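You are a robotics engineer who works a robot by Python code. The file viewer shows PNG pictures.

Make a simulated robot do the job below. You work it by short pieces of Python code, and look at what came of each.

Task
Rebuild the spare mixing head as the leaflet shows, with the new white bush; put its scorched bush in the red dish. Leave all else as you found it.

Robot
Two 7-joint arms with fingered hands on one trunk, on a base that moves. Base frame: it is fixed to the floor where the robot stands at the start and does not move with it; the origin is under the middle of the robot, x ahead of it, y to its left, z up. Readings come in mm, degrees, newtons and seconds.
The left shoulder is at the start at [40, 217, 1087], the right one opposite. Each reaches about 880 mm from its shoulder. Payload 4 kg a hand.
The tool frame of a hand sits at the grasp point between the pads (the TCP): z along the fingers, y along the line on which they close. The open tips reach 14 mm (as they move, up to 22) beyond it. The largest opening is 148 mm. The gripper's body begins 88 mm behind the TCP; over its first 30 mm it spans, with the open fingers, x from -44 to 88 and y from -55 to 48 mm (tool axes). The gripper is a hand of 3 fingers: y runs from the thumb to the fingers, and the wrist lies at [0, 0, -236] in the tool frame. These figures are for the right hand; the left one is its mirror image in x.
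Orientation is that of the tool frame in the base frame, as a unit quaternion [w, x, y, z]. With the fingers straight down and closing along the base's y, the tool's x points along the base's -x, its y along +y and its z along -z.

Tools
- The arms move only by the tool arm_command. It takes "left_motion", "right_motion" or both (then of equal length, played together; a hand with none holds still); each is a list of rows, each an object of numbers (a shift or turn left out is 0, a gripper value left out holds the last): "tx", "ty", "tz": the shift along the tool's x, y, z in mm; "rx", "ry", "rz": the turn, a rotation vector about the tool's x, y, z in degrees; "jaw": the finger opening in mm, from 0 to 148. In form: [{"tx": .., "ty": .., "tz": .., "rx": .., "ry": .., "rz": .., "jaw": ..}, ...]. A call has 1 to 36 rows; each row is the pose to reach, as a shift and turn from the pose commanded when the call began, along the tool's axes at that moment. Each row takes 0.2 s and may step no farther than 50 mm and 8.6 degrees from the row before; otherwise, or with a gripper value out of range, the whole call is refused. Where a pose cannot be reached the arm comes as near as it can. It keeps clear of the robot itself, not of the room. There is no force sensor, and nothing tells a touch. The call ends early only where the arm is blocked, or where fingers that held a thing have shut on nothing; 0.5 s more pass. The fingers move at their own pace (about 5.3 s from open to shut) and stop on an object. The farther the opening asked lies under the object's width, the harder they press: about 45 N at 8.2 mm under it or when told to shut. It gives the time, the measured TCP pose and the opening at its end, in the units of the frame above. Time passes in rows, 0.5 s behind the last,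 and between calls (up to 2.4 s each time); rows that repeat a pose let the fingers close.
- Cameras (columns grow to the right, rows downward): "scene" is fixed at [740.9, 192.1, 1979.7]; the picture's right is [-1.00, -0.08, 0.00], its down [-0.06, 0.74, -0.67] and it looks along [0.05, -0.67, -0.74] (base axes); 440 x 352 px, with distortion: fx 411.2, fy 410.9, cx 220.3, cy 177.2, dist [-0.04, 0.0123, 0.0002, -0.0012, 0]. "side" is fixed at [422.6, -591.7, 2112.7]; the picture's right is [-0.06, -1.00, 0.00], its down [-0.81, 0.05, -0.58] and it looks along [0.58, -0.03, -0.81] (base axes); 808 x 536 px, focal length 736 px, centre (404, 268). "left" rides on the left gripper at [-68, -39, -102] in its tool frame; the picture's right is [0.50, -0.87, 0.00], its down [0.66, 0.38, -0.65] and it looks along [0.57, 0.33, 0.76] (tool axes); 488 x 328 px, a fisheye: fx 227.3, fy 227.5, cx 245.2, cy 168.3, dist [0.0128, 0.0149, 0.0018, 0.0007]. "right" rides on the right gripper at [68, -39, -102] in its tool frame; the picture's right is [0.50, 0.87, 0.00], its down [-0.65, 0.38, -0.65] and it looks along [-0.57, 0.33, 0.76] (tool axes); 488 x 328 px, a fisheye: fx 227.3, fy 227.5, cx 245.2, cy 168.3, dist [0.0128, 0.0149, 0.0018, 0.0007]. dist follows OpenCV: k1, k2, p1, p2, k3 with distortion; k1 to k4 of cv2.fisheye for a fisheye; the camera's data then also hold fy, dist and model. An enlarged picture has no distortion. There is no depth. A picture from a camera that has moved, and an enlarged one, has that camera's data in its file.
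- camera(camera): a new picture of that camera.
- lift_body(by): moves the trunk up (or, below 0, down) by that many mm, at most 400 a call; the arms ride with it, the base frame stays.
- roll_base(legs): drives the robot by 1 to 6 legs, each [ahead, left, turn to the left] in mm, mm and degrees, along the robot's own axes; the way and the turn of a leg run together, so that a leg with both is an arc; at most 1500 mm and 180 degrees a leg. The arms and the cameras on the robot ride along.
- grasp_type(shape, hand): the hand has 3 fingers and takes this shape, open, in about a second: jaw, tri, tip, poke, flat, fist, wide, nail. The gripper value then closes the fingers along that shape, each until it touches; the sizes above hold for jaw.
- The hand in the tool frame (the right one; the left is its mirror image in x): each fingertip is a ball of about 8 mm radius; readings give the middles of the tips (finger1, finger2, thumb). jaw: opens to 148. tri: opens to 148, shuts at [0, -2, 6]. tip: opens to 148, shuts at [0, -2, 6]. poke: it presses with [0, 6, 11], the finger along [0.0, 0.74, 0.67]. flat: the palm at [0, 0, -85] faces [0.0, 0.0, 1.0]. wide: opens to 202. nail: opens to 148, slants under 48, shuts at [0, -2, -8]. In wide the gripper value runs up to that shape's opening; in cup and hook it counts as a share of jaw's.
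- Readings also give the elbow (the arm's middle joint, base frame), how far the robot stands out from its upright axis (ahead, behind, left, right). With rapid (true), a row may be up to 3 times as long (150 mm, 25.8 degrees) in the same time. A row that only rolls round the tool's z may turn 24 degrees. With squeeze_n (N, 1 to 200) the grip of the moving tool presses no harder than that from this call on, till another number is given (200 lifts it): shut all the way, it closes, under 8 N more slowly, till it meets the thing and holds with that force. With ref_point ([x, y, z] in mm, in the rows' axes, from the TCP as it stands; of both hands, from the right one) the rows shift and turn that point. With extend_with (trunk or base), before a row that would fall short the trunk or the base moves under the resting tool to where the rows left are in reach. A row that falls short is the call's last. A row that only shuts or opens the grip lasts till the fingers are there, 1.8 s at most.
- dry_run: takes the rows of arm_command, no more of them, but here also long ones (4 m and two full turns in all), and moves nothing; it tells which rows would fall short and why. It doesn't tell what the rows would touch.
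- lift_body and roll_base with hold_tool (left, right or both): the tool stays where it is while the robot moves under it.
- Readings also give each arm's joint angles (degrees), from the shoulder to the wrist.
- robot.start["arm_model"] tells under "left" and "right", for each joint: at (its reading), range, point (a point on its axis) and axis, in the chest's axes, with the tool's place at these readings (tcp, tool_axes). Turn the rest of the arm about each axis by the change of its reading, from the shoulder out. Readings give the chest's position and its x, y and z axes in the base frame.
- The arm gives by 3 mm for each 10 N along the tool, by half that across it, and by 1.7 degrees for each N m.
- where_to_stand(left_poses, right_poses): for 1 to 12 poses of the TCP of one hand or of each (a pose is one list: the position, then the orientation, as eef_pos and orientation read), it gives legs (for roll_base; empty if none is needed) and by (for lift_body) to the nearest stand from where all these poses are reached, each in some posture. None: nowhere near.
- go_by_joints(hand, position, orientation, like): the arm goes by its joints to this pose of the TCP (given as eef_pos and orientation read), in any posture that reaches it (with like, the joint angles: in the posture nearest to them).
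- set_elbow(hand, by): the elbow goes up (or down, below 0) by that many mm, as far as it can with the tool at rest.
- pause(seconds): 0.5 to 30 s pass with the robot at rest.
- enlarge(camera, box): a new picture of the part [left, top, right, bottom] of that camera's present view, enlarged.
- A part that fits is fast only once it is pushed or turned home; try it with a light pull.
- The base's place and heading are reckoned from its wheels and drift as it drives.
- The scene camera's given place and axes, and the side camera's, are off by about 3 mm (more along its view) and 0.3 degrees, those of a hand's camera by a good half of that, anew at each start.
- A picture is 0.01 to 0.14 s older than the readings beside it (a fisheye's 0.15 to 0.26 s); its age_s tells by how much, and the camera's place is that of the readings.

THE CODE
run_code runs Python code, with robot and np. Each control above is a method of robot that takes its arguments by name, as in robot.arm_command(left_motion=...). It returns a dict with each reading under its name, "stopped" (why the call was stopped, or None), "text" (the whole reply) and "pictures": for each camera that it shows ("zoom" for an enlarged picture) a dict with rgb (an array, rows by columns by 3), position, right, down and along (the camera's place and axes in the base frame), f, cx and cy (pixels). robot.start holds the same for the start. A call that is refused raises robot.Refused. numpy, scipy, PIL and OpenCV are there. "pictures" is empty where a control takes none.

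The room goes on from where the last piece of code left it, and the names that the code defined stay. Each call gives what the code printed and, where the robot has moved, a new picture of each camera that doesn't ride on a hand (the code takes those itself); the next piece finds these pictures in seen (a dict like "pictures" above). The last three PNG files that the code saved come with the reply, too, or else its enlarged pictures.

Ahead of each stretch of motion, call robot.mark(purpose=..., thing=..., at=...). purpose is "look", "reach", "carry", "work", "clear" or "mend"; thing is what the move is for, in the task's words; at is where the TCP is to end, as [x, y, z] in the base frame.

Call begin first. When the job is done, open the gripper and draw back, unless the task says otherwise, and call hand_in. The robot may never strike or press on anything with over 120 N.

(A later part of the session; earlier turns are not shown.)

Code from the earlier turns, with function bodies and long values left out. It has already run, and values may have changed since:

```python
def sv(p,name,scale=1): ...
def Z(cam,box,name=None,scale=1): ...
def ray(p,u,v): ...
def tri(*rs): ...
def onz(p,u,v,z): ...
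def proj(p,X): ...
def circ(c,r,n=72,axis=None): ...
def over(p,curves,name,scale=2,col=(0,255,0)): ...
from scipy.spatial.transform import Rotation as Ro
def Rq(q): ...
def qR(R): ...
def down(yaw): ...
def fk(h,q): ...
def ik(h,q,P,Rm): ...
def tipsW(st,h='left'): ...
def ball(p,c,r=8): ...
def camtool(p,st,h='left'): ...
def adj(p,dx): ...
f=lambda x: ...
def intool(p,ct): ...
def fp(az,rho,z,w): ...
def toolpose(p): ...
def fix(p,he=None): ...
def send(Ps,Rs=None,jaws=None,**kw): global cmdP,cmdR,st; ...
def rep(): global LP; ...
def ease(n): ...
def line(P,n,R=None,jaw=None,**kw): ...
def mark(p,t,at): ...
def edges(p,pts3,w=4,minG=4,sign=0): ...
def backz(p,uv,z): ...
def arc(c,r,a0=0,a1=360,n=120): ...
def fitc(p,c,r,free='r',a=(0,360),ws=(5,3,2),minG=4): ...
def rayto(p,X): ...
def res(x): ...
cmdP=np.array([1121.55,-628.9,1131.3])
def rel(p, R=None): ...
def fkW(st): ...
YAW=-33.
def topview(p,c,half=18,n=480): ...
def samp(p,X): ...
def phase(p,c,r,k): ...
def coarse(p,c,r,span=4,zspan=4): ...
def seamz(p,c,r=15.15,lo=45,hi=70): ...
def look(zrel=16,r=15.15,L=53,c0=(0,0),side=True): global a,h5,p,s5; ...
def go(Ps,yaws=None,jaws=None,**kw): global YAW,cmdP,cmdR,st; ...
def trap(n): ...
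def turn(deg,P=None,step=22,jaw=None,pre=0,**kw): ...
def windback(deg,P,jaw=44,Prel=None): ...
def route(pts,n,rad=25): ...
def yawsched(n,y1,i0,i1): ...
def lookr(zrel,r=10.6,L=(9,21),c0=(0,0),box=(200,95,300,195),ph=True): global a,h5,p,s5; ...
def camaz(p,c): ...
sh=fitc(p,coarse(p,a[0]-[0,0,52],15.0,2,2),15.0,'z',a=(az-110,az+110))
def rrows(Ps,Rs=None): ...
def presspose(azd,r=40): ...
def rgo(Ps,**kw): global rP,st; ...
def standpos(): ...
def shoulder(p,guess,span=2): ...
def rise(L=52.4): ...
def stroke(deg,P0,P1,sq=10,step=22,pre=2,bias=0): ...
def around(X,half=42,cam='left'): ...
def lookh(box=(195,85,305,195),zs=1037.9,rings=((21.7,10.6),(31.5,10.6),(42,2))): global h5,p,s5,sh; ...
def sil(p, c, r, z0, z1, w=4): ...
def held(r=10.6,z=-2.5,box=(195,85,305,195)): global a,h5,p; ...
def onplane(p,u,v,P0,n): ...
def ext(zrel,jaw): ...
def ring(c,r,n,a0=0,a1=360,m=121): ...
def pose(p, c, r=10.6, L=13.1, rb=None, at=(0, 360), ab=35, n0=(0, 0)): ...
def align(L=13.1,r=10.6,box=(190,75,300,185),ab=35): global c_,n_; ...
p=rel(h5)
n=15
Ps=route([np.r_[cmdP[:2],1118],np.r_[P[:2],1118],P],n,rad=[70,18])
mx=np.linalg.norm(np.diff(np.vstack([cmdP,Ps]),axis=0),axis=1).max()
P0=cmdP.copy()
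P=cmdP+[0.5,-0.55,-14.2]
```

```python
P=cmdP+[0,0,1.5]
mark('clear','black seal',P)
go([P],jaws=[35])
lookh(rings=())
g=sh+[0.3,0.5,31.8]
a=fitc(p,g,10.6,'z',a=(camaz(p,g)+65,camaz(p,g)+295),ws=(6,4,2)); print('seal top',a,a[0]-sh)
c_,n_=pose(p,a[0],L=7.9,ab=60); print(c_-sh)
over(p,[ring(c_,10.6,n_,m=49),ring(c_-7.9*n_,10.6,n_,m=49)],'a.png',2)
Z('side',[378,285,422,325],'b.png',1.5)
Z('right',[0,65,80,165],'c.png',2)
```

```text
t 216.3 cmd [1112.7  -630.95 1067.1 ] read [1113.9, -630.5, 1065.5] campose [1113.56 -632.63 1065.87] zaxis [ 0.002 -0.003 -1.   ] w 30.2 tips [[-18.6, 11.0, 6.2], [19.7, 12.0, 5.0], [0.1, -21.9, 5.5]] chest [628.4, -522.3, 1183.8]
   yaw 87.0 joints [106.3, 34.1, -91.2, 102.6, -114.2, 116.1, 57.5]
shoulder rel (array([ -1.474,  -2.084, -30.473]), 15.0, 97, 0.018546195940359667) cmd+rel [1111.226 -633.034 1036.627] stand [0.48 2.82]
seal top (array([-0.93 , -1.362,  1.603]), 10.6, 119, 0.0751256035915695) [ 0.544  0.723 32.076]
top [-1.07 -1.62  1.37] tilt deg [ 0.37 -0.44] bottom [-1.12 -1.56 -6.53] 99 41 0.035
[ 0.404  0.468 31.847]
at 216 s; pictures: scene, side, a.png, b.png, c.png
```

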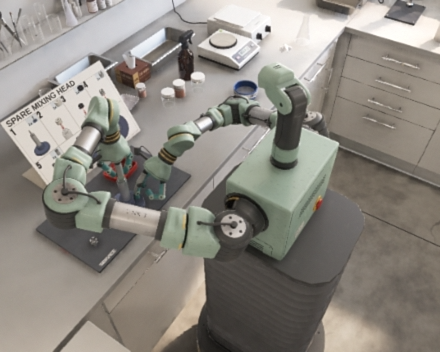

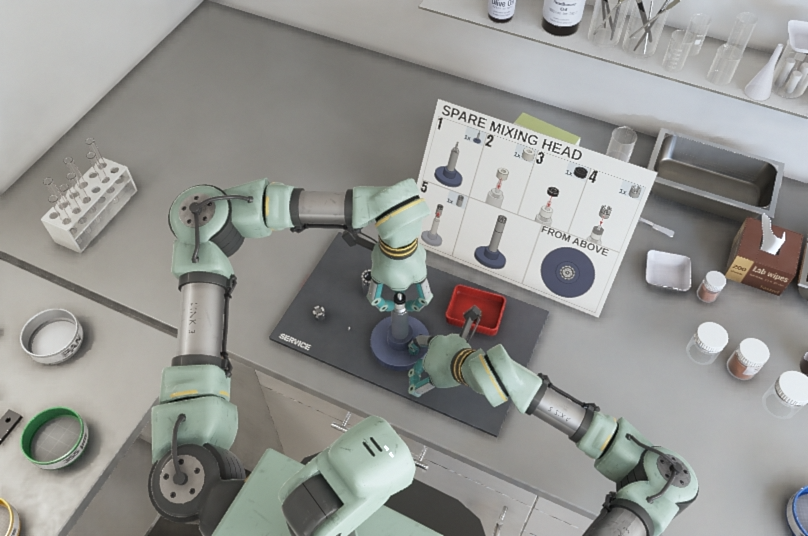

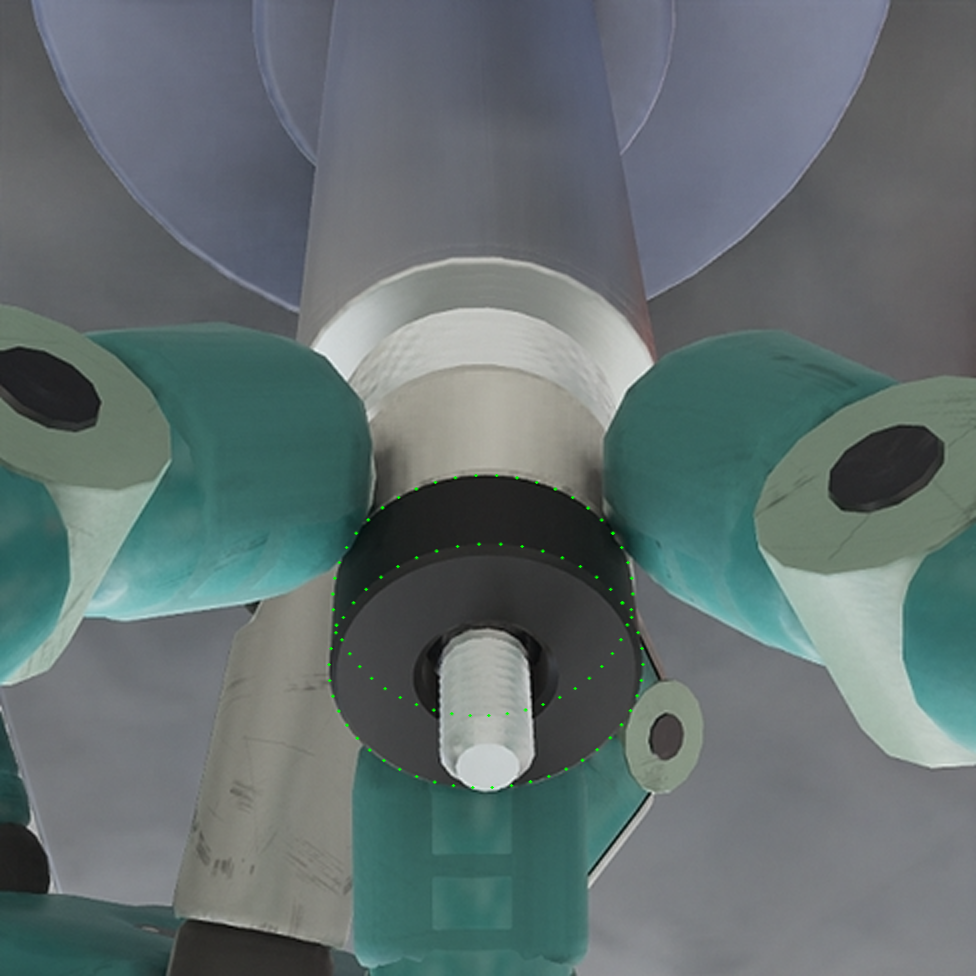

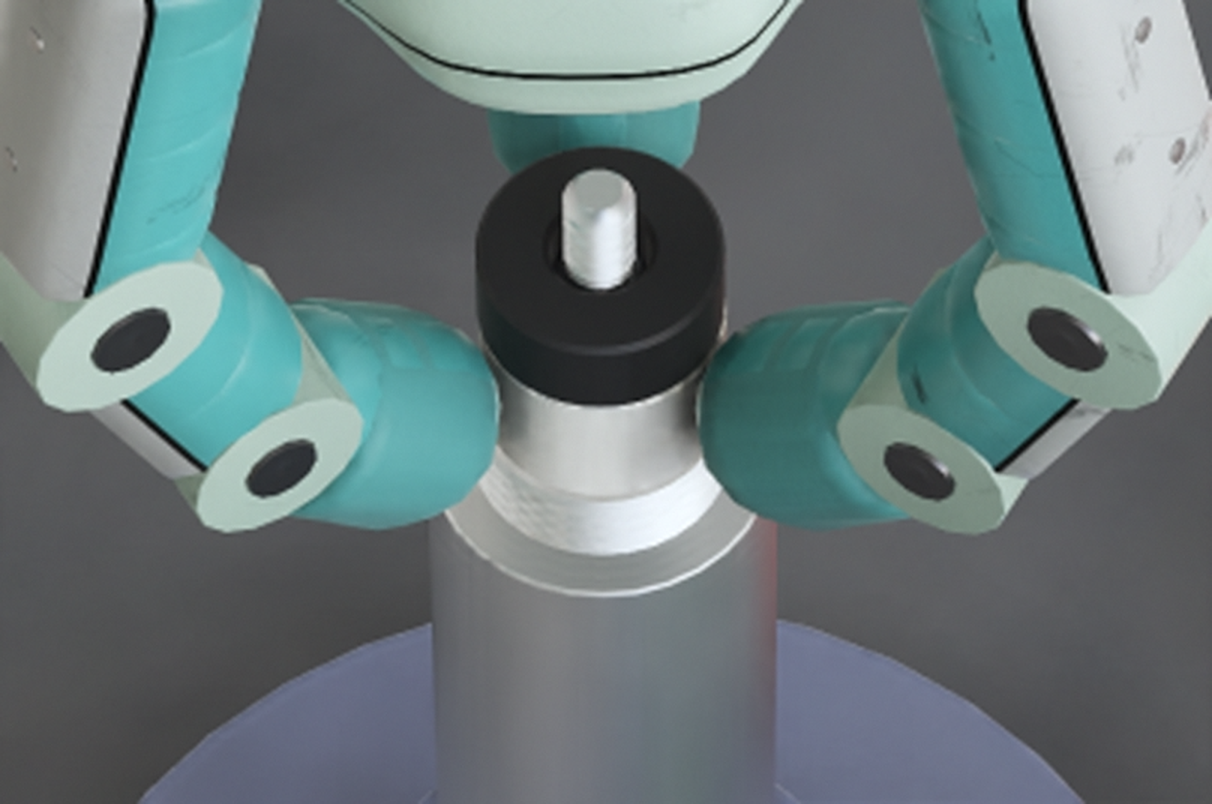

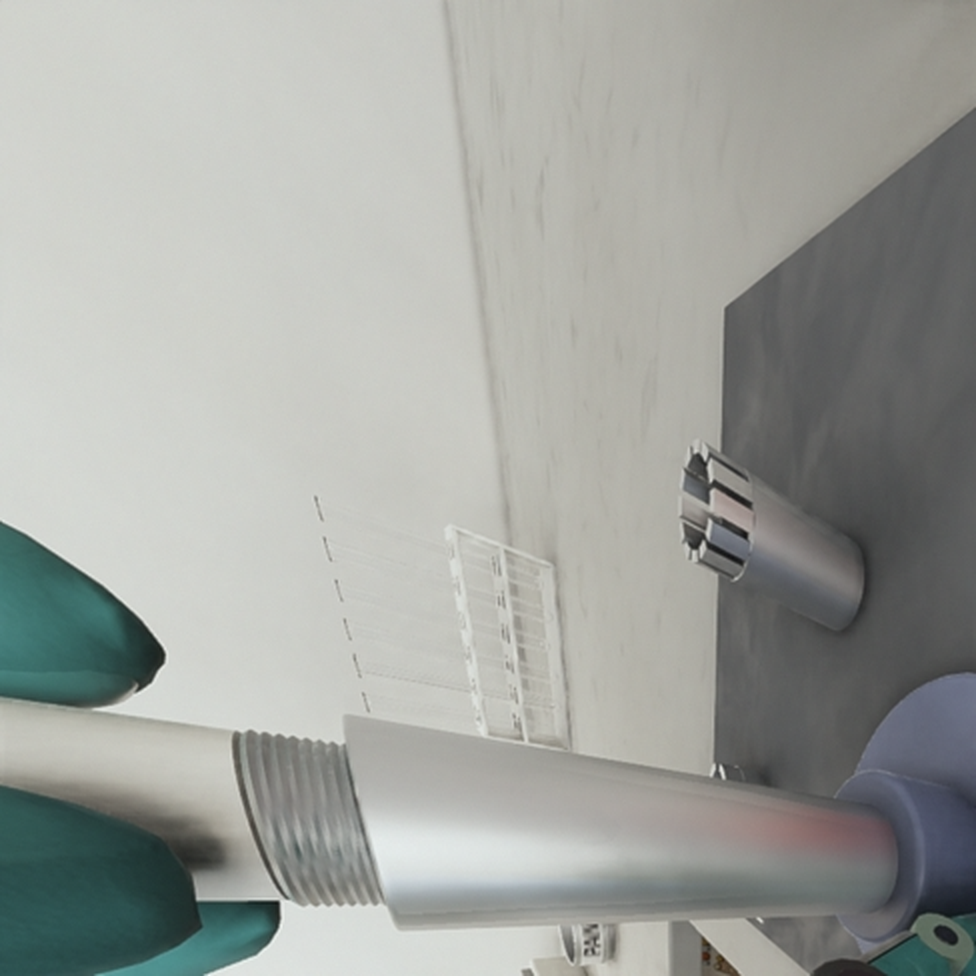

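```python
P=np.array([1183.9,-481.3,927.5])
mark('reach','rotor',P)
n=18
Ps=route([np.r_[cmdP[:2],1118],np.r_[P[:2],1118],P],n,rad=[20,70])
mx=np.linalg.norm(np.diff(np.vstack([cmdP,Ps]),axis=0),axis=1).max(); print(mx,np.round(Ps).tolist()); assert mx<50
go(Ps)
lookr(1.0,L=(9.2,20.6),c0=(-.8,-.6),box=(195,85,305,195))
s_=Z('side',[275,275,365,335],'c.png',1.5)
```

```text
30.672164116554985 [[1113.0, -631.0, 1070.0], [1113.0, -631.0, 1080.0], [1113.0, -631.0, 1095.0], [1115.0, -626.0, 1113.0], [1124.0, -607.0, 1118.0], [1136.0, -583.0, 1118.0], [1148.0, -557.0, 1118.0], [1161.0, -530.0, 1117.0], [1173.0, -504.0, 1106.0], [1181.0, -487.0, 1082.0], [1184.0, -481.0, 1053.0], [1184.0, -481.0, 1024.0], [1184.0, -481.0, 998.0], [1184.0, -481.0, 975.0], [1184.0, -481.0, 955.0], [1184.0, -481.0, 940.0], [1184.0, -481.0, 931.0], [1184.0, -481.0, 928.0]]
t 220.4 cmd [1183.9 -481.3  927.5] read [1184.7, -481.9, 928.2] campose [1184.88 -481.56  928.52] zaxis [ 0.001 -0.004 -1.   ] w 34.8 tips [[-21.7, 12.8, 5.7], [21.7, 12.8, 6.2], [0.8, -24.7, 6.4]] chest [629.4, -520.8, 1185.6]
   yaw 87.0 joints [93.7, 57.6, -98.7, 108.3, -121.3, 100.9, 46.5]
rel (array([-2.072, -1.398, -0.5  ]), 10.6, 93, 0.04073649991095607) cmd+rel [1181.828 -482.698  927.   ] cam+rel [1182.805 -482.955  928.022] phase 21.3
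stand [0.39 2.8 ]
at 220 s; pictures: scene, side, a.png, b.png, c.png
```

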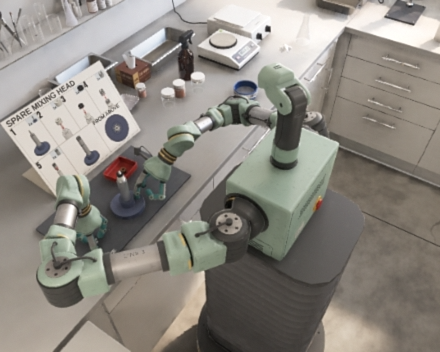

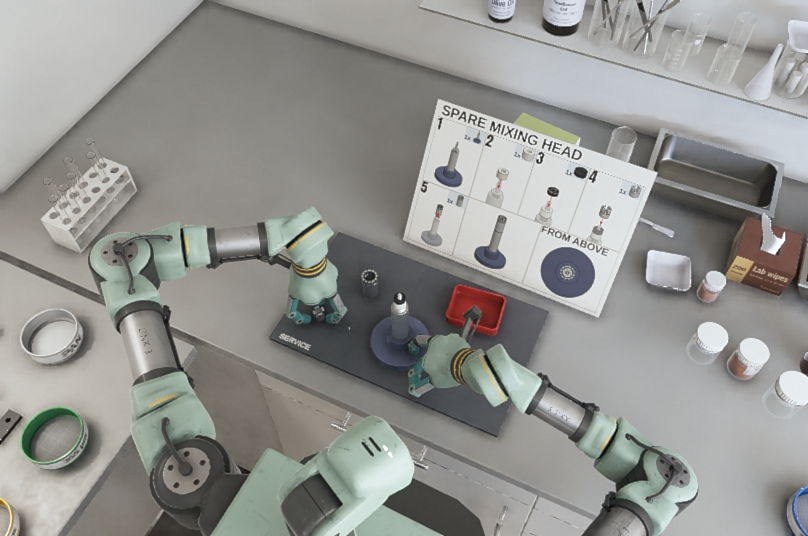

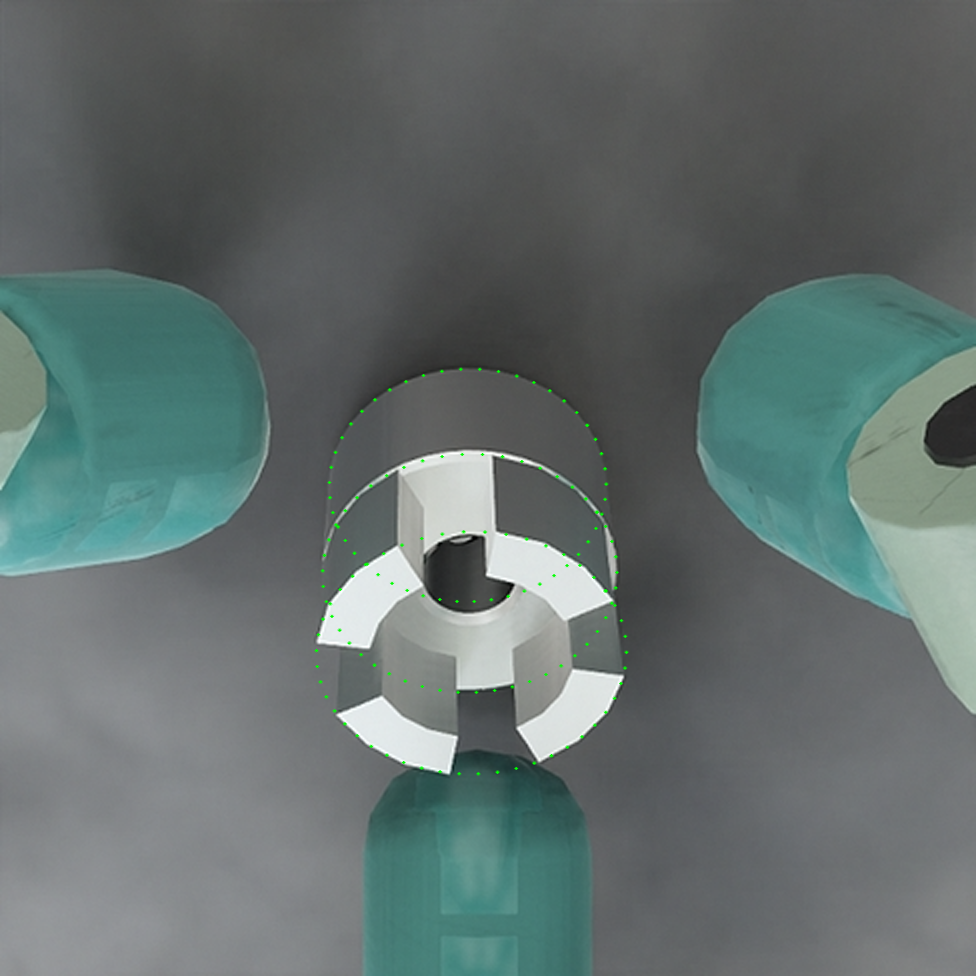

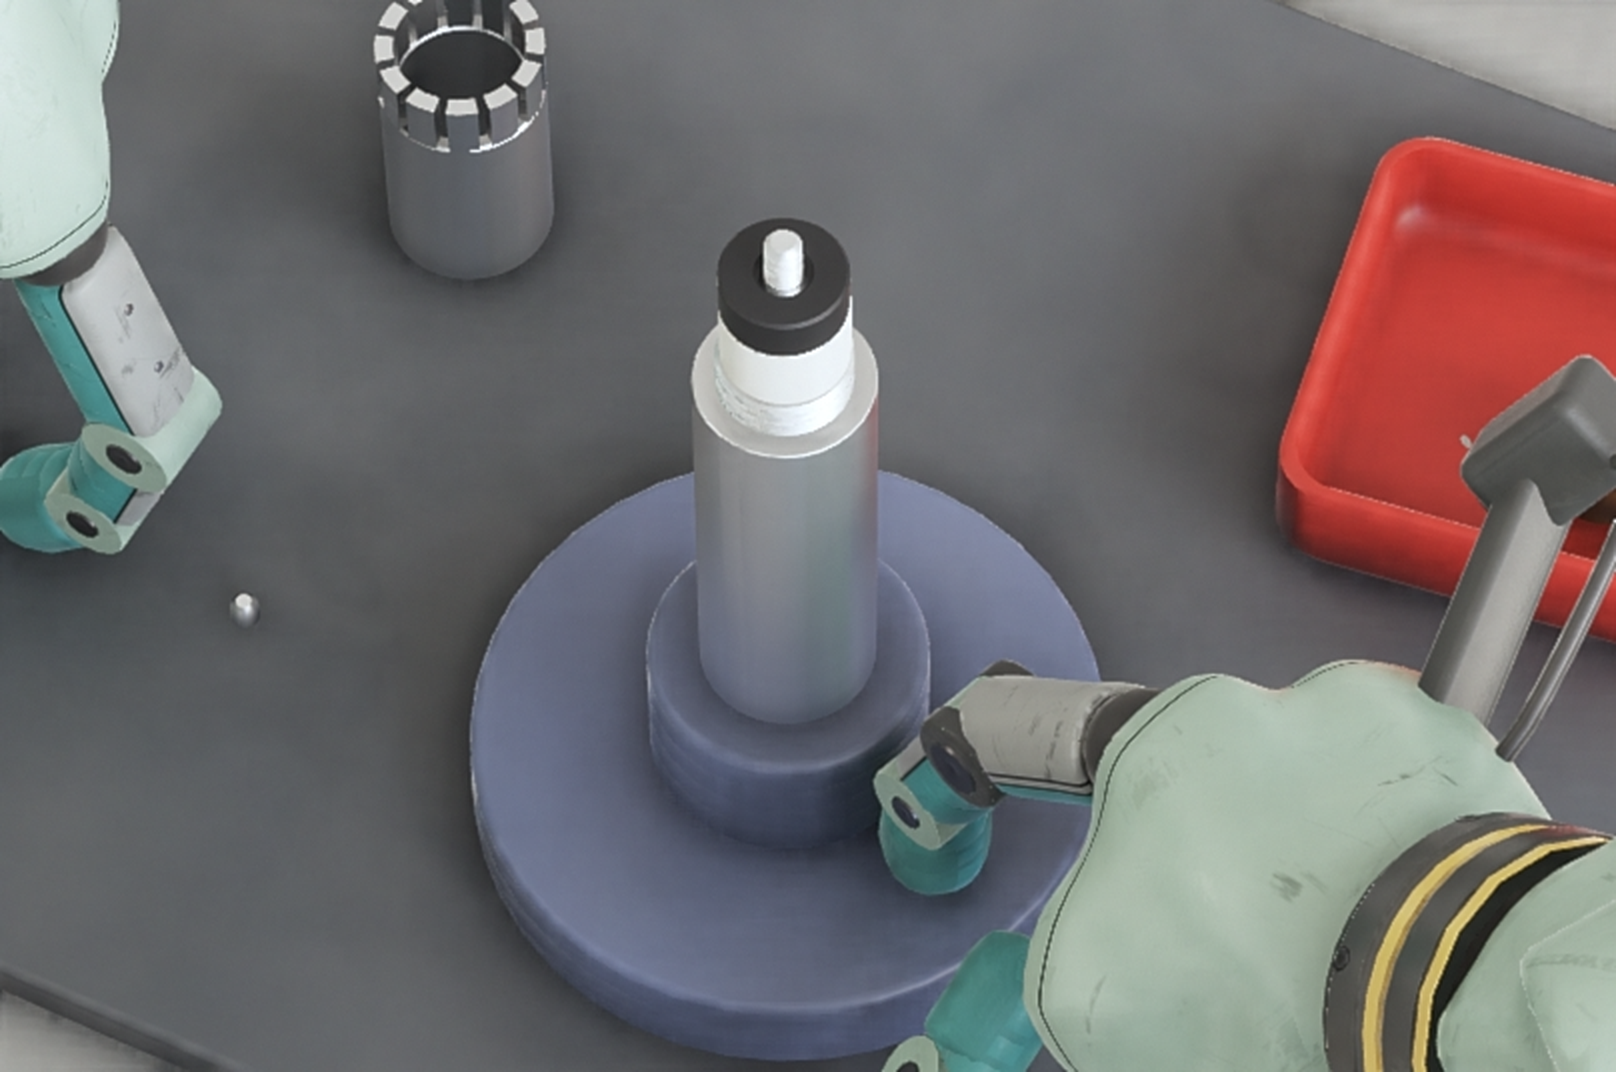

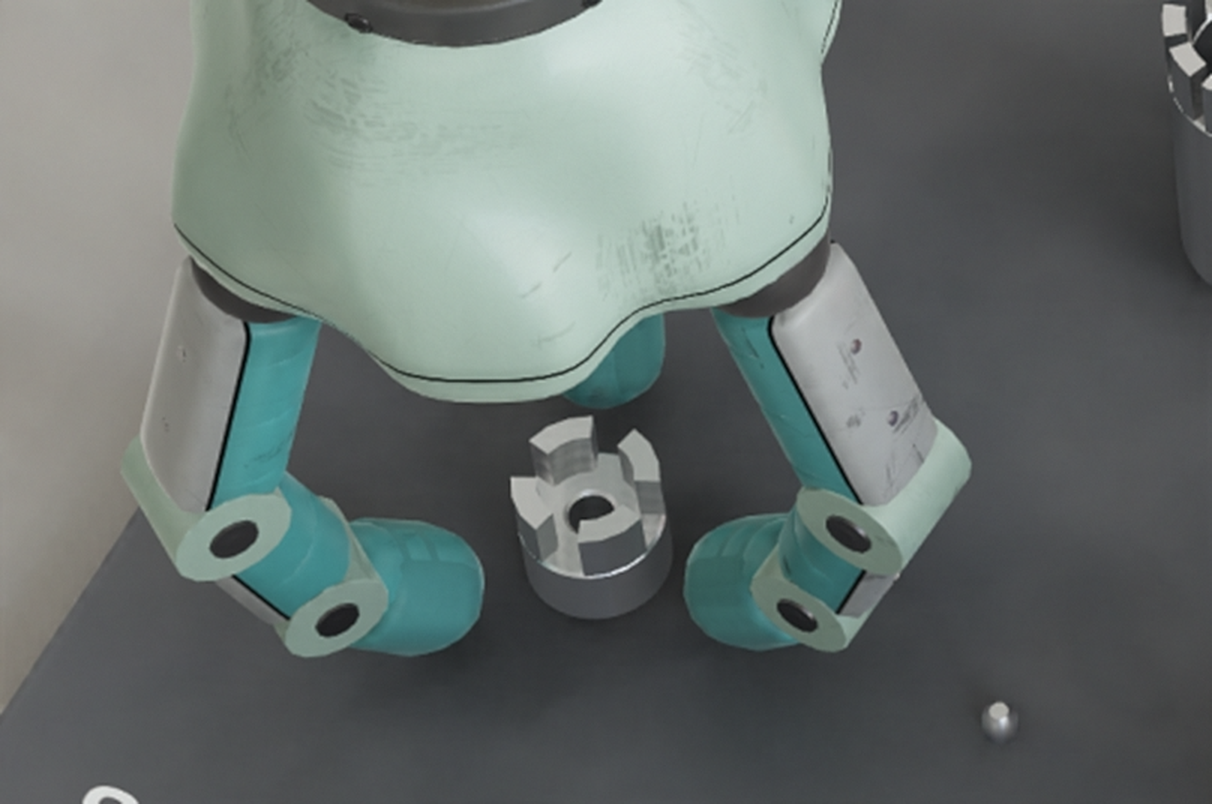

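```python
P=cmdP+[-1.2,-0.6,-3.0]
Ps=[cmdP+(P-cmdP)*k for k in ease(3)]
go(Ps+[P],[87+8*k for k in ease(3)]+[95],[None,None,None,0],squeeze_n=8)
lookr(3.0,L=(9.2,20.6),c0=(-.8,-.6),box=(195,85,305,195))
c_,n_=pose(p,a[0],L=20.5,ab=30)
s_=Z('side',[275,275,365,335],'b.png',1.5)
```

```text
t 222.8 cmd [1182.7 -481.9  924.5] read [1183.6, -482.0, 925.2] campose [1183.28 -481.92  925.87] zaxis [ 0.003 -0.006 -1.   ] w 14.0 tips [[-15.1, 8.8, 6.6], [12.3, 7.8, 6.1], [0.1, -14.3, 6.4]] chest [629.2, -520.8, 1185.6]
   yaw 95.0 joints [92.4, 57.6, -97.5, 108.5, -122.1, 101.3, 54.6]
rel (array([-2.512, -1.084,  3.435]), 10.6, 88, 0.05150264922221215) cmd+rel [1180.188 -482.984  927.935] cam+rel [1180.768 -483.002  929.304] phase 21.4
stand [0.43 2.93]
top [-2.37 -0.75  3.86] tilt deg [-0.85 -0.16] bottom [ -2.07  -0.69 -16.63] 87 41 0.029
at 223 s; pictures: scene, side, a.png, b.png
```

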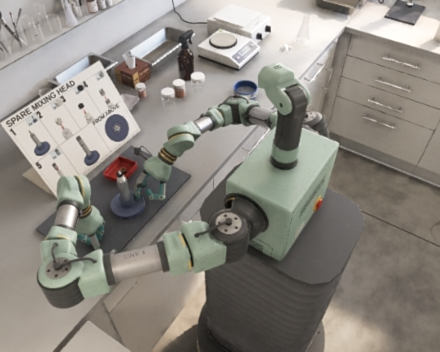

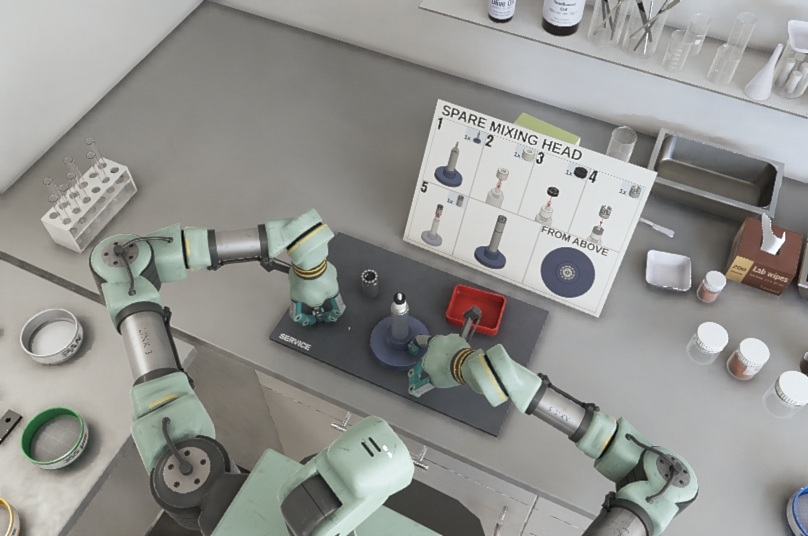

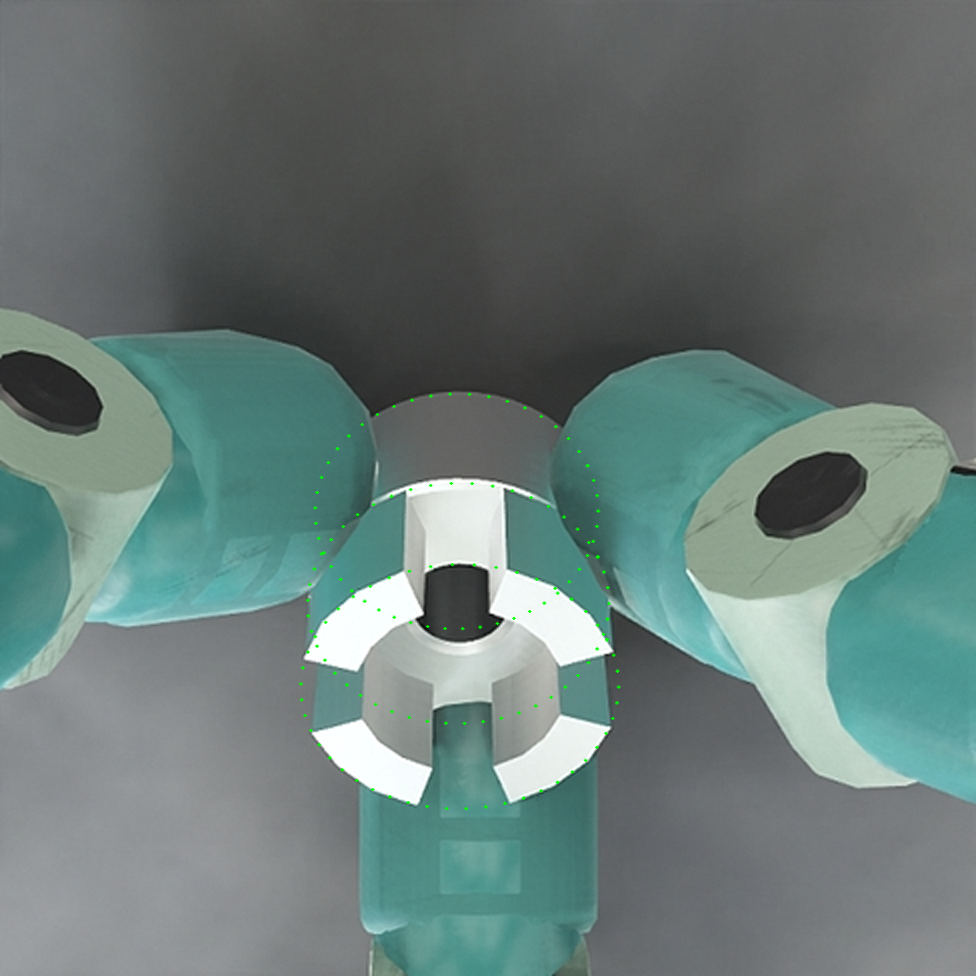

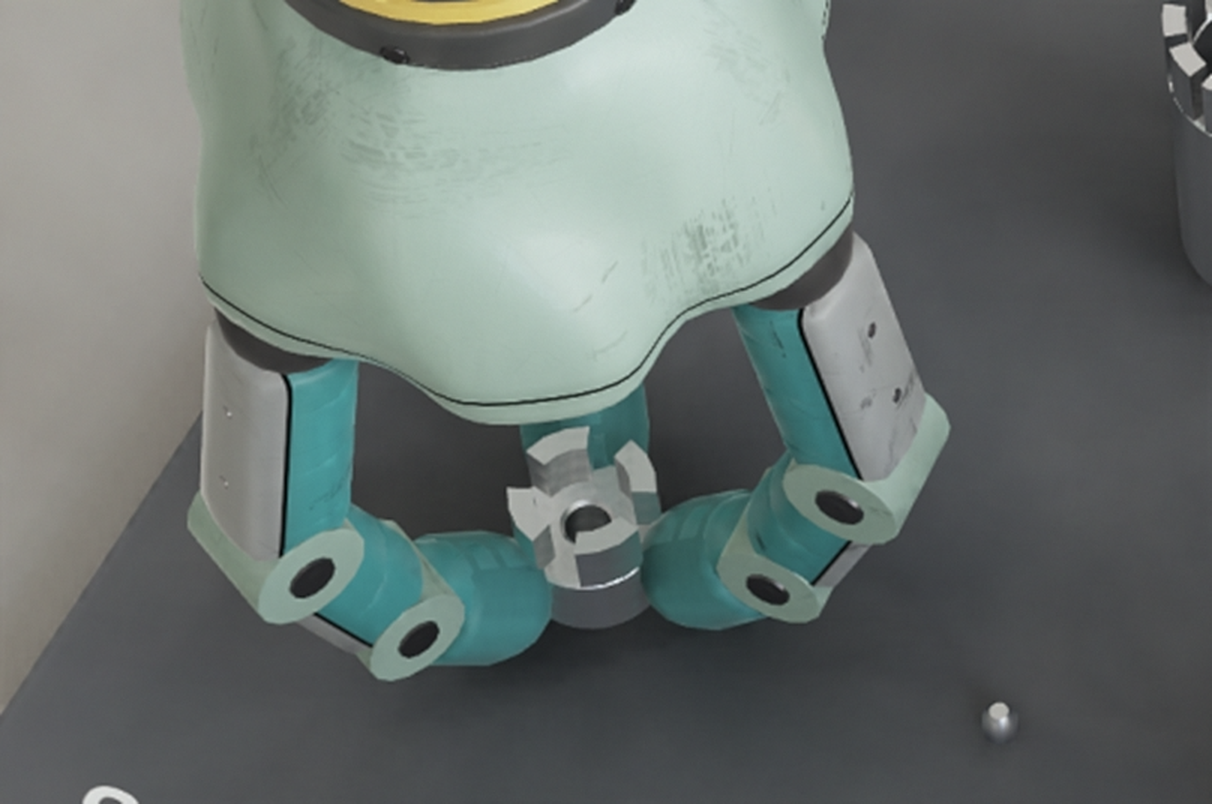

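```python
P=np.array([1113.5,-632.0,1098.5])
mark('carry','rotor',np.r_[P[:2],1089])
n=17
Ps=route([np.r_[cmdP[:2],1120],np.r_[P[:2],1120],P],n,rad=[70,18])
Ps=np.vstack([cmdP+[0,0,1.5],Ps[:1],(Ps[0]+Ps[1])/2-[0,0,1],Ps[1:]])
mx=np.linalg.norm(np.diff(np.vstack([cmdP,Ps]),axis=0),axis=1).max(); print(mx,np.round(Ps).tolist()); assert mx<50
go(Ps)
align(L=20.5,box=(190,85,300,195),ab=30)
```

```text
30.31704555643966 [[1183.0, -482.0, 926.0], [1183.0, -482.0, 928.0], [1183.0, -482.0, 932.0], [1183.0, -482.0, 938.0], [1183.0, -482.0, 953.0], [1183.0, -482.0, 973.0], [1183.0, -482.0, 997.0], [1183.0, -482.0, 1024.0], [1183.0, -482.0, 1053.0], [1180.0, -487.0, 1083.0], [1173.0, -503.0, 1107.0], [1161.0, -528.0, 1119.0], [1149.0, -555.0, 1120.0], [1138.0, -579.0, 1120.0], [1128.0, -601.0, 1120.0], [1119.0, -619.0, 1120.0], [1114.0, -630.0, 1112.0], [1114.0, -632.0, 1102.0], [1114.0, -632.0, 1098.0]]
t 227.2 cmd [1113.5 -632.  1098.5] read [1113.2, -633.0, 1099.5] campose [1112.56 -634.57 1098.2 ] zaxis [ 0.001 -0.006 -1.   ] w 14.0 tips [[-15.1, 7.3, 6.0], [14.3, 7.8, 6.7], [0.1, -14.3, 6.4]] chest [629.0, -522.1, 1184.2]
   yaw 95.0 joints [108.5, 33.3, -88.8, 100.2, -114.6, 121.3, 61.7]
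shoulder rel (array([ -1.38 ,  -1.691, -62.764]), 15.0, 120, 0.018389731260079145) cmd+rel [1112.12  -633.691 1035.736] stand [0.57 2.93]
top [-2.16 -0.71  3.92] tilt deg [-0.28 -0.46] bottom [ -2.06  -0.55 -16.58] 87 41 0.027
shoulder - part bottom [  0.68  -1.14 -46.19]  top [  0.78  -0.98 -66.69]
side: shoulder - top [  1.44  -0.25 -66.24]
at 227 s; pictures: scene, side, a.png, b.png
```

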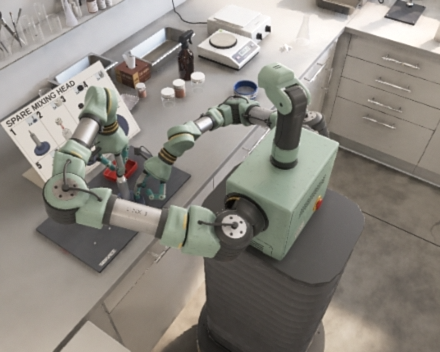

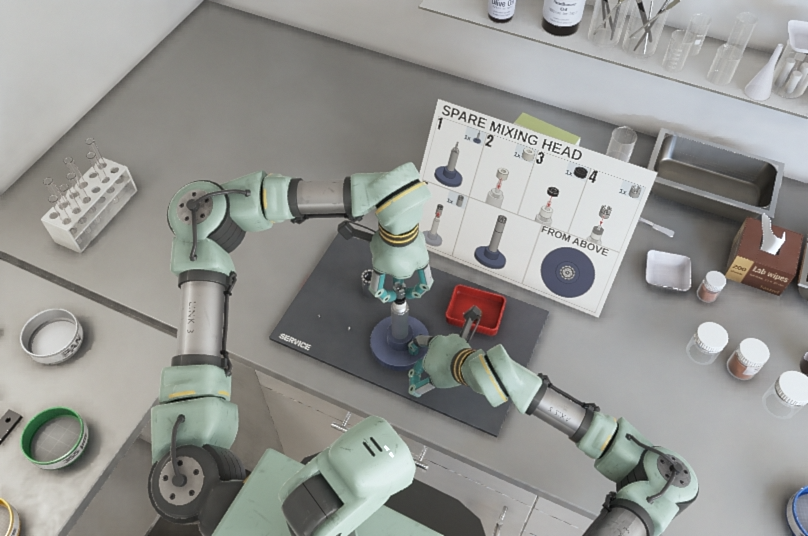

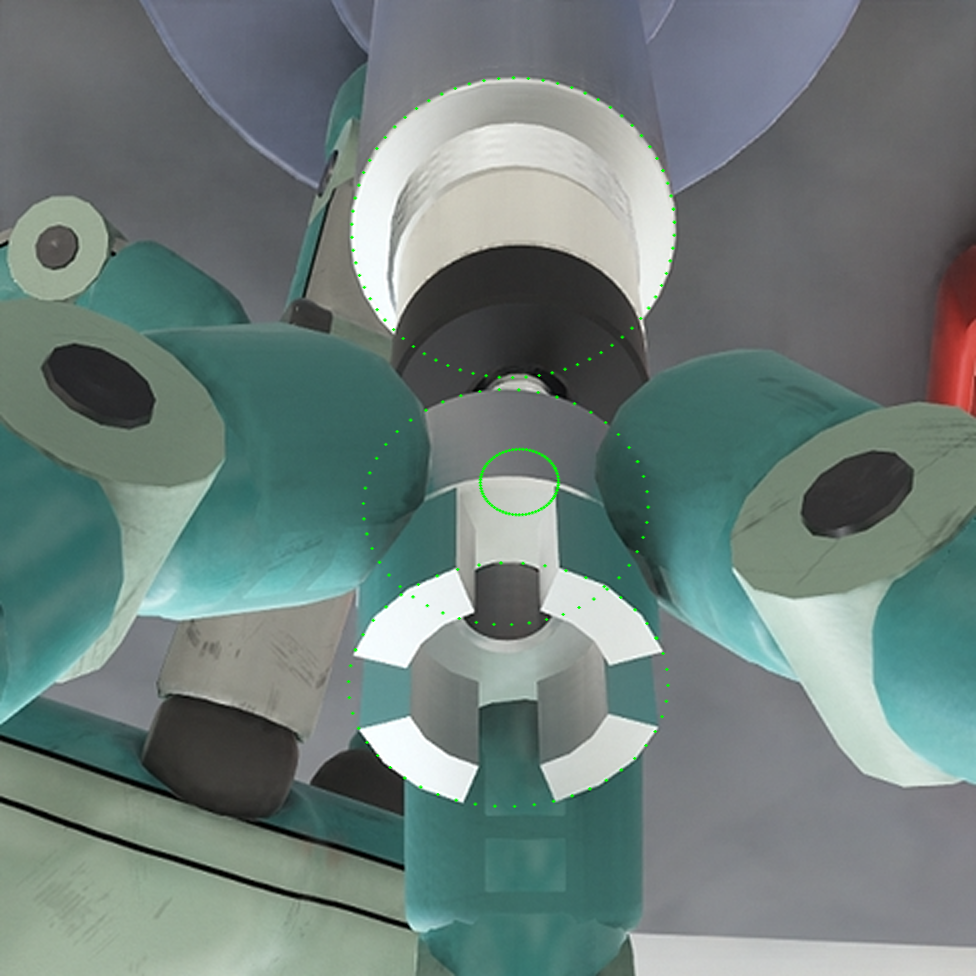

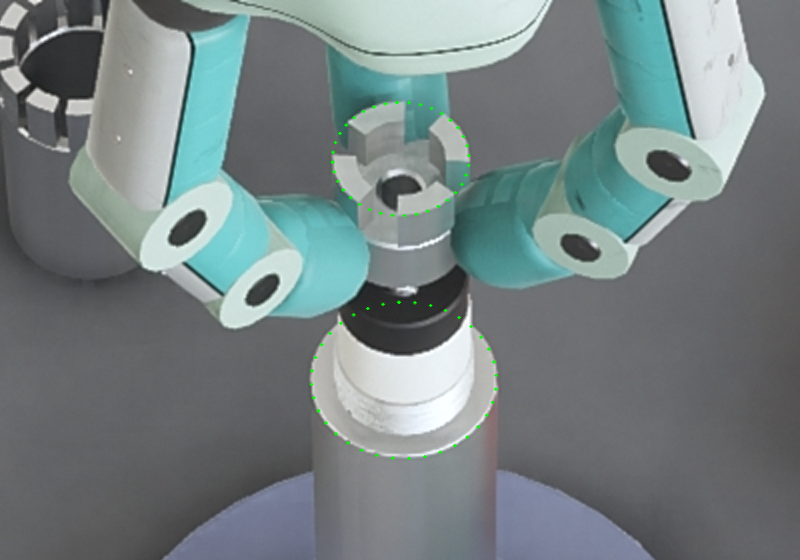

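```python
P=cmdP+[1.3,-0.45,-4.5]
go([cmdP+(P-cmdP)*np.array([min(1,k*1.5),min(1,k*1.5),k]) for k in ease(3)])
align(L=20.5,box=(190,85,300,195),ab=30)
```

```text
t 228.1 cmd [1114.8  -632.45 1094.  ] read [1116.4, -634.0, 1094.9] campose [1113.7  -633.67 1093.69] zaxis [ 0.    -0.006 -1.   ] w 13.9 tips [[-14.7, 9.3, 5.5], [14.3, 7.8, 6.7], [0.1, -14.3, 6.4]] chest [629.0, -522.1, 1184.2]
   yaw 95.0 joints [108.0, 33.5, -88.9, 100.2, -114.9, 120.9, 61.7]
shoulder rel (array([ -3.4  ,  -1.1  , -59.348]), 15.0, 120, 0.01875086106166801) cmd+rel [1111.4   -633.55  1034.652] stand [0.58 2.92]
top [-2.06 -0.94  3.93] tilt deg [-0.12 -0.53] bottom [ -2.02  -0.75 -16.57] 88 41 0.025
shoulder - part bottom [ -1.38  -0.35 -42.78]  top [ -1.34  -0.16 -63.28]
side: shoulder - top [ -0.35  -0.12 -62.83]
at 228 s; pictures: scene, side, a.png, b.png
```

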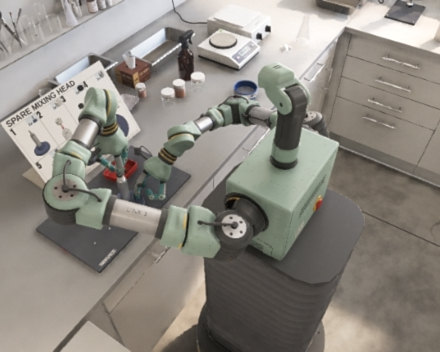

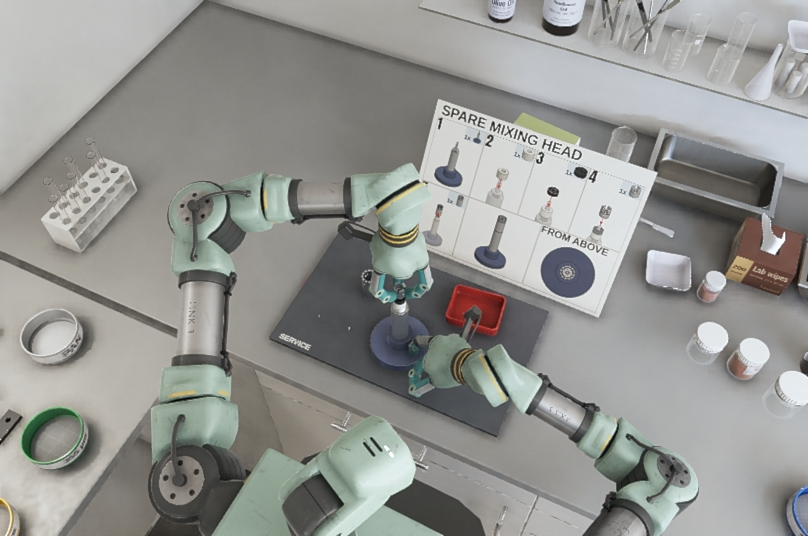

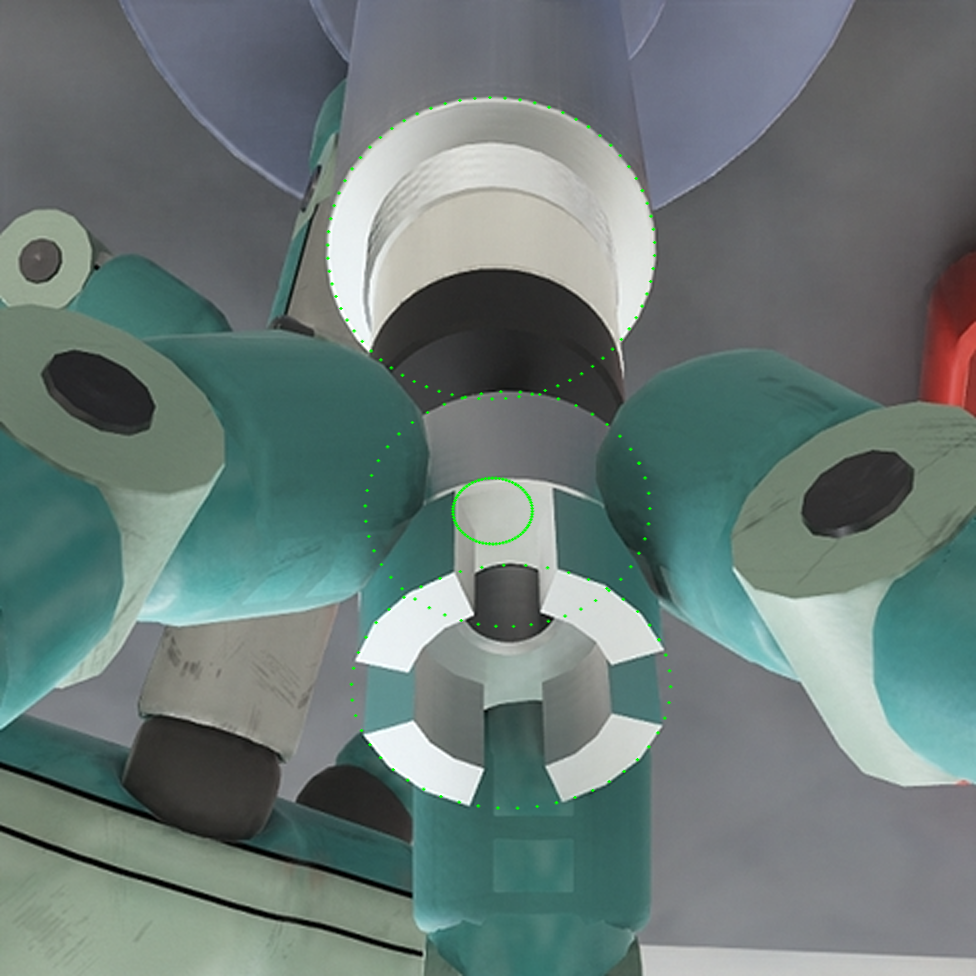

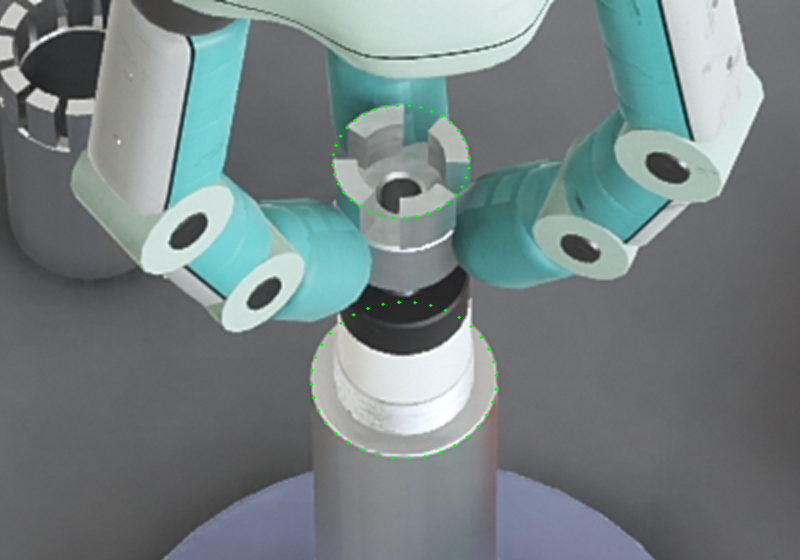

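```python
P=cmdP+[-0.45,0,-7.4]
go([cmdP+(P-cmdP)*np.array([1,1,k]) for k in ease(5)])
align(L=20.5,box=(190,85,300,195),ab=30); print('phase',phase(p,c_,9.2,4))
```

```text
t 229.4 cmd [1114.35 -632.45 1086.6 ] read [1114.8, -634.0, 1089.2] campose [1113.89 -633.54 1088.78] zaxis [ 0.002 -0.007 -1.   ] w 14.1 tips [[-14.6, 8.0, 6.5], [14.0, 7.5, 6.1], [0.1, -14.3, 6.4]] chest [628.6, -521.7, 1184.3]
   yaw 95.0 joints [107.3, 33.5, -88.8, 100.7, -115.2, 120.3, 62.4]
shoulder rel (array([ -2.29 ,  -1.232, -52.893]), 15.0, 120, 0.017895027468265212) cmd+rel [1112.06  -633.682 1033.707] stand [0.54 2.87]
top [-1.98 -0.66  4.89] tilt deg [ 0.06 -0.1 ] bottom [ -2.    -0.62 -15.61] 92 41 0.03
shoulder - part bottom [ -0.29  -0.61 -37.28]  top [ -0.31  -0.57 -57.78]
side: shoulder - top [  0.01  -0.18 -57.56]
phase 22.44641089425369
at 229 s; pictures: scene, side, a.png, b.png
```

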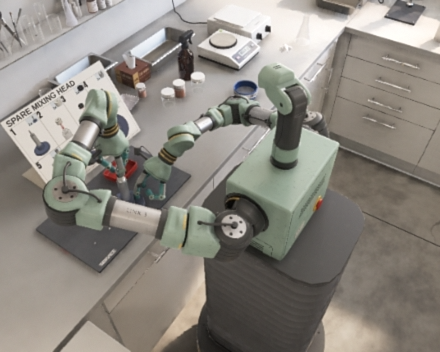

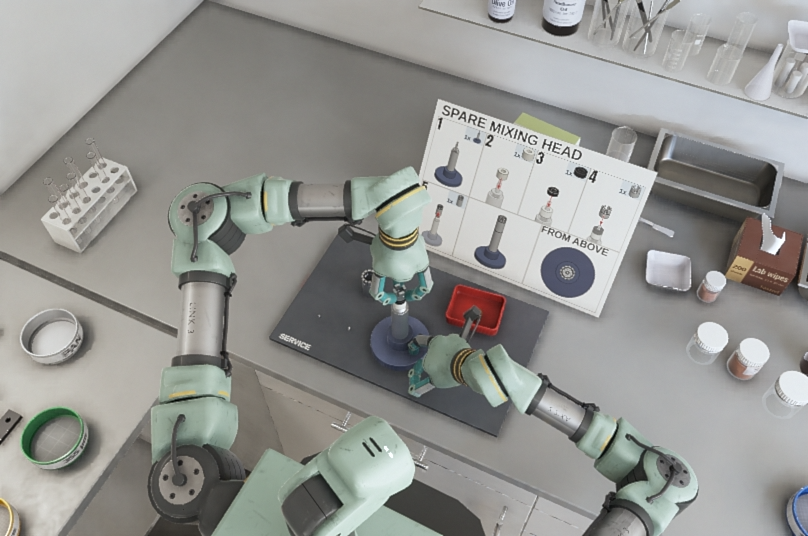

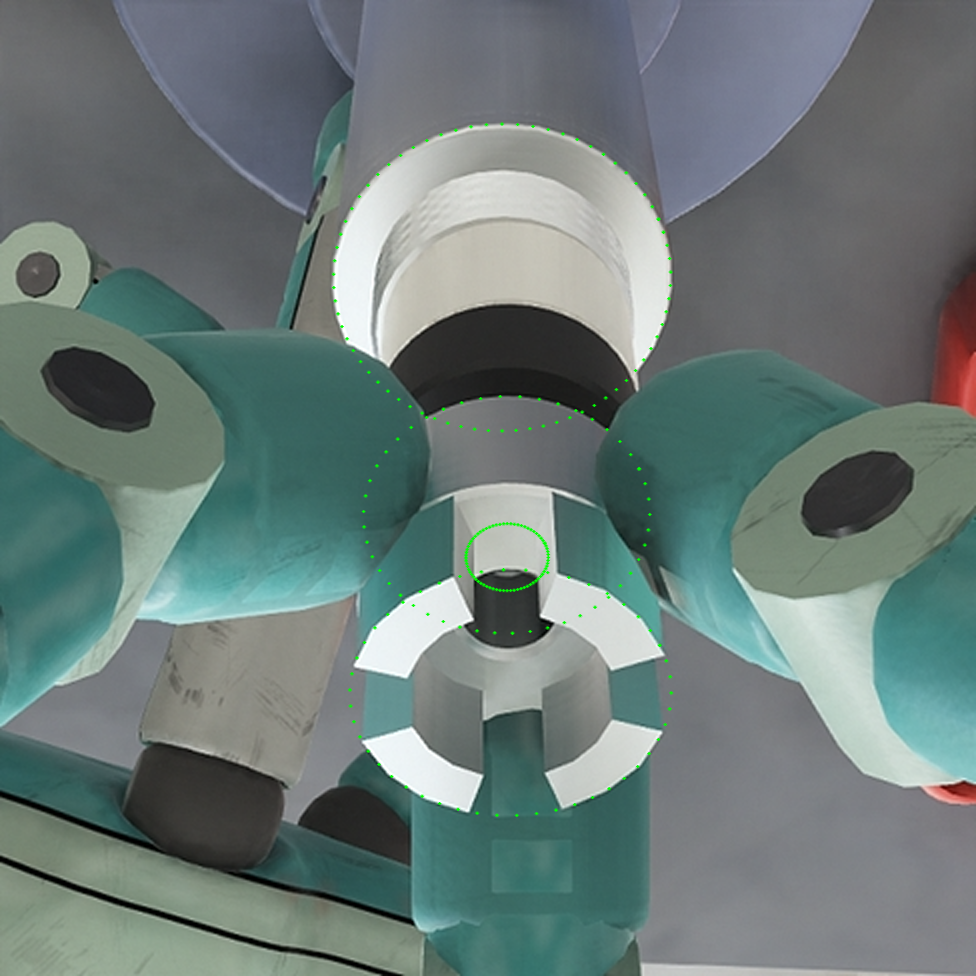

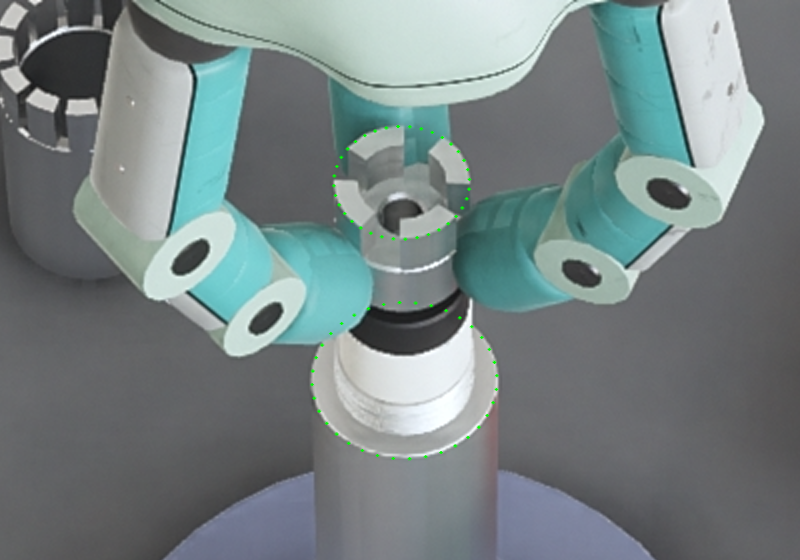

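```python
def AX(y):
    # TCP place for a centred grip on the head at this yaw
    return np.array([np.interp(y,[-123,-50,90,207],[1113.2,1113.2,1112.6,1112.0]),np.interp(y,[-123,-50,90,207],[-633.4,-633.6,-634.6,-633.7])])+SP
SP=standpos()
def spin(deg,dz,step=20,**kw):
    n=int(np.ceil(abs(deg)/step))+1; s=trap(n); off=AX(YAW)-cmdP[:2]
    Ps=[np.r_[AX(YAW+deg*k)-Ro.from_euler('z',deg*k,degrees=True).apply(np.r_[off,0])[:2],cmdP[2]+dz*k] for k in s]
    print(off,np.round(Ps,1).tolist())
    return go(Ps,[YAW+deg*k for k in s],**kw)
mark('work','rotor',cmdP)
try:
    spin(-218,-0.3,step=18)
except robot.Refused as e:
    print('refused',e)
lookr(5.0,L=(9.2,20.6),c0=(0.5,0)); rise(57)
```

```text
[-1.236  0.758] [[1114.3, -632.6, 1086.6], [1114.0, -632.8, 1086.6], [1113.7, -632.9, 1086.5], [1113.4, -632.8, 1086.5], [1113.0, -632.6, 1086.5], [1112.7, -632.3, 1086.5], [1112.5, -631.9, 1086.4], [1112.3, -631.4, 1086.4], [1112.3, -630.9, 1086.4], [1112.3, -630.4, 1086.4], [1112.5, -630.0, 1086.4], [1112.7, -629.6, 1086.3], [1113.0, -629.3, 1086.3], [1113.2, -629.2, 1086.3]]
t 232.8 cmd [1113.23 -629.17 1086.3 ] read [1113.4, -630.0, 1088.9] campose [1113.66 -630.2  1088.67] zaxis [ 0.001 -0.007 -1.   ] w 15.1 tips [[-15.9, 8.3, 5.2], [12.9, 7.7, 5.0], [0.1, -14.3, 6.4]] chest [627.9, -522.1, 1184.2]
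   yaw -123.0 joints [118.6, 32.9, -105.5, 101.2, -99.1, 103.7, -150.9]
rel (array([ 1.485, -1.183,  4.805]), 10.6, 84, 0.040461883839770785) cmd+rel [1114.718 -630.354 1091.105] cam+rel [1115.145 -631.387 1093.479] phase 71.2
stand [0.74 2.76]
shoulder (array([  1.503,  -1.377, -50.936]), 15.0, 120, 0.015609181274975903) height by size 55.74 by ray 55.83 lateral [-0.08  0.16]
at 233 s; pictures: scene, side, a.png, b.png
```

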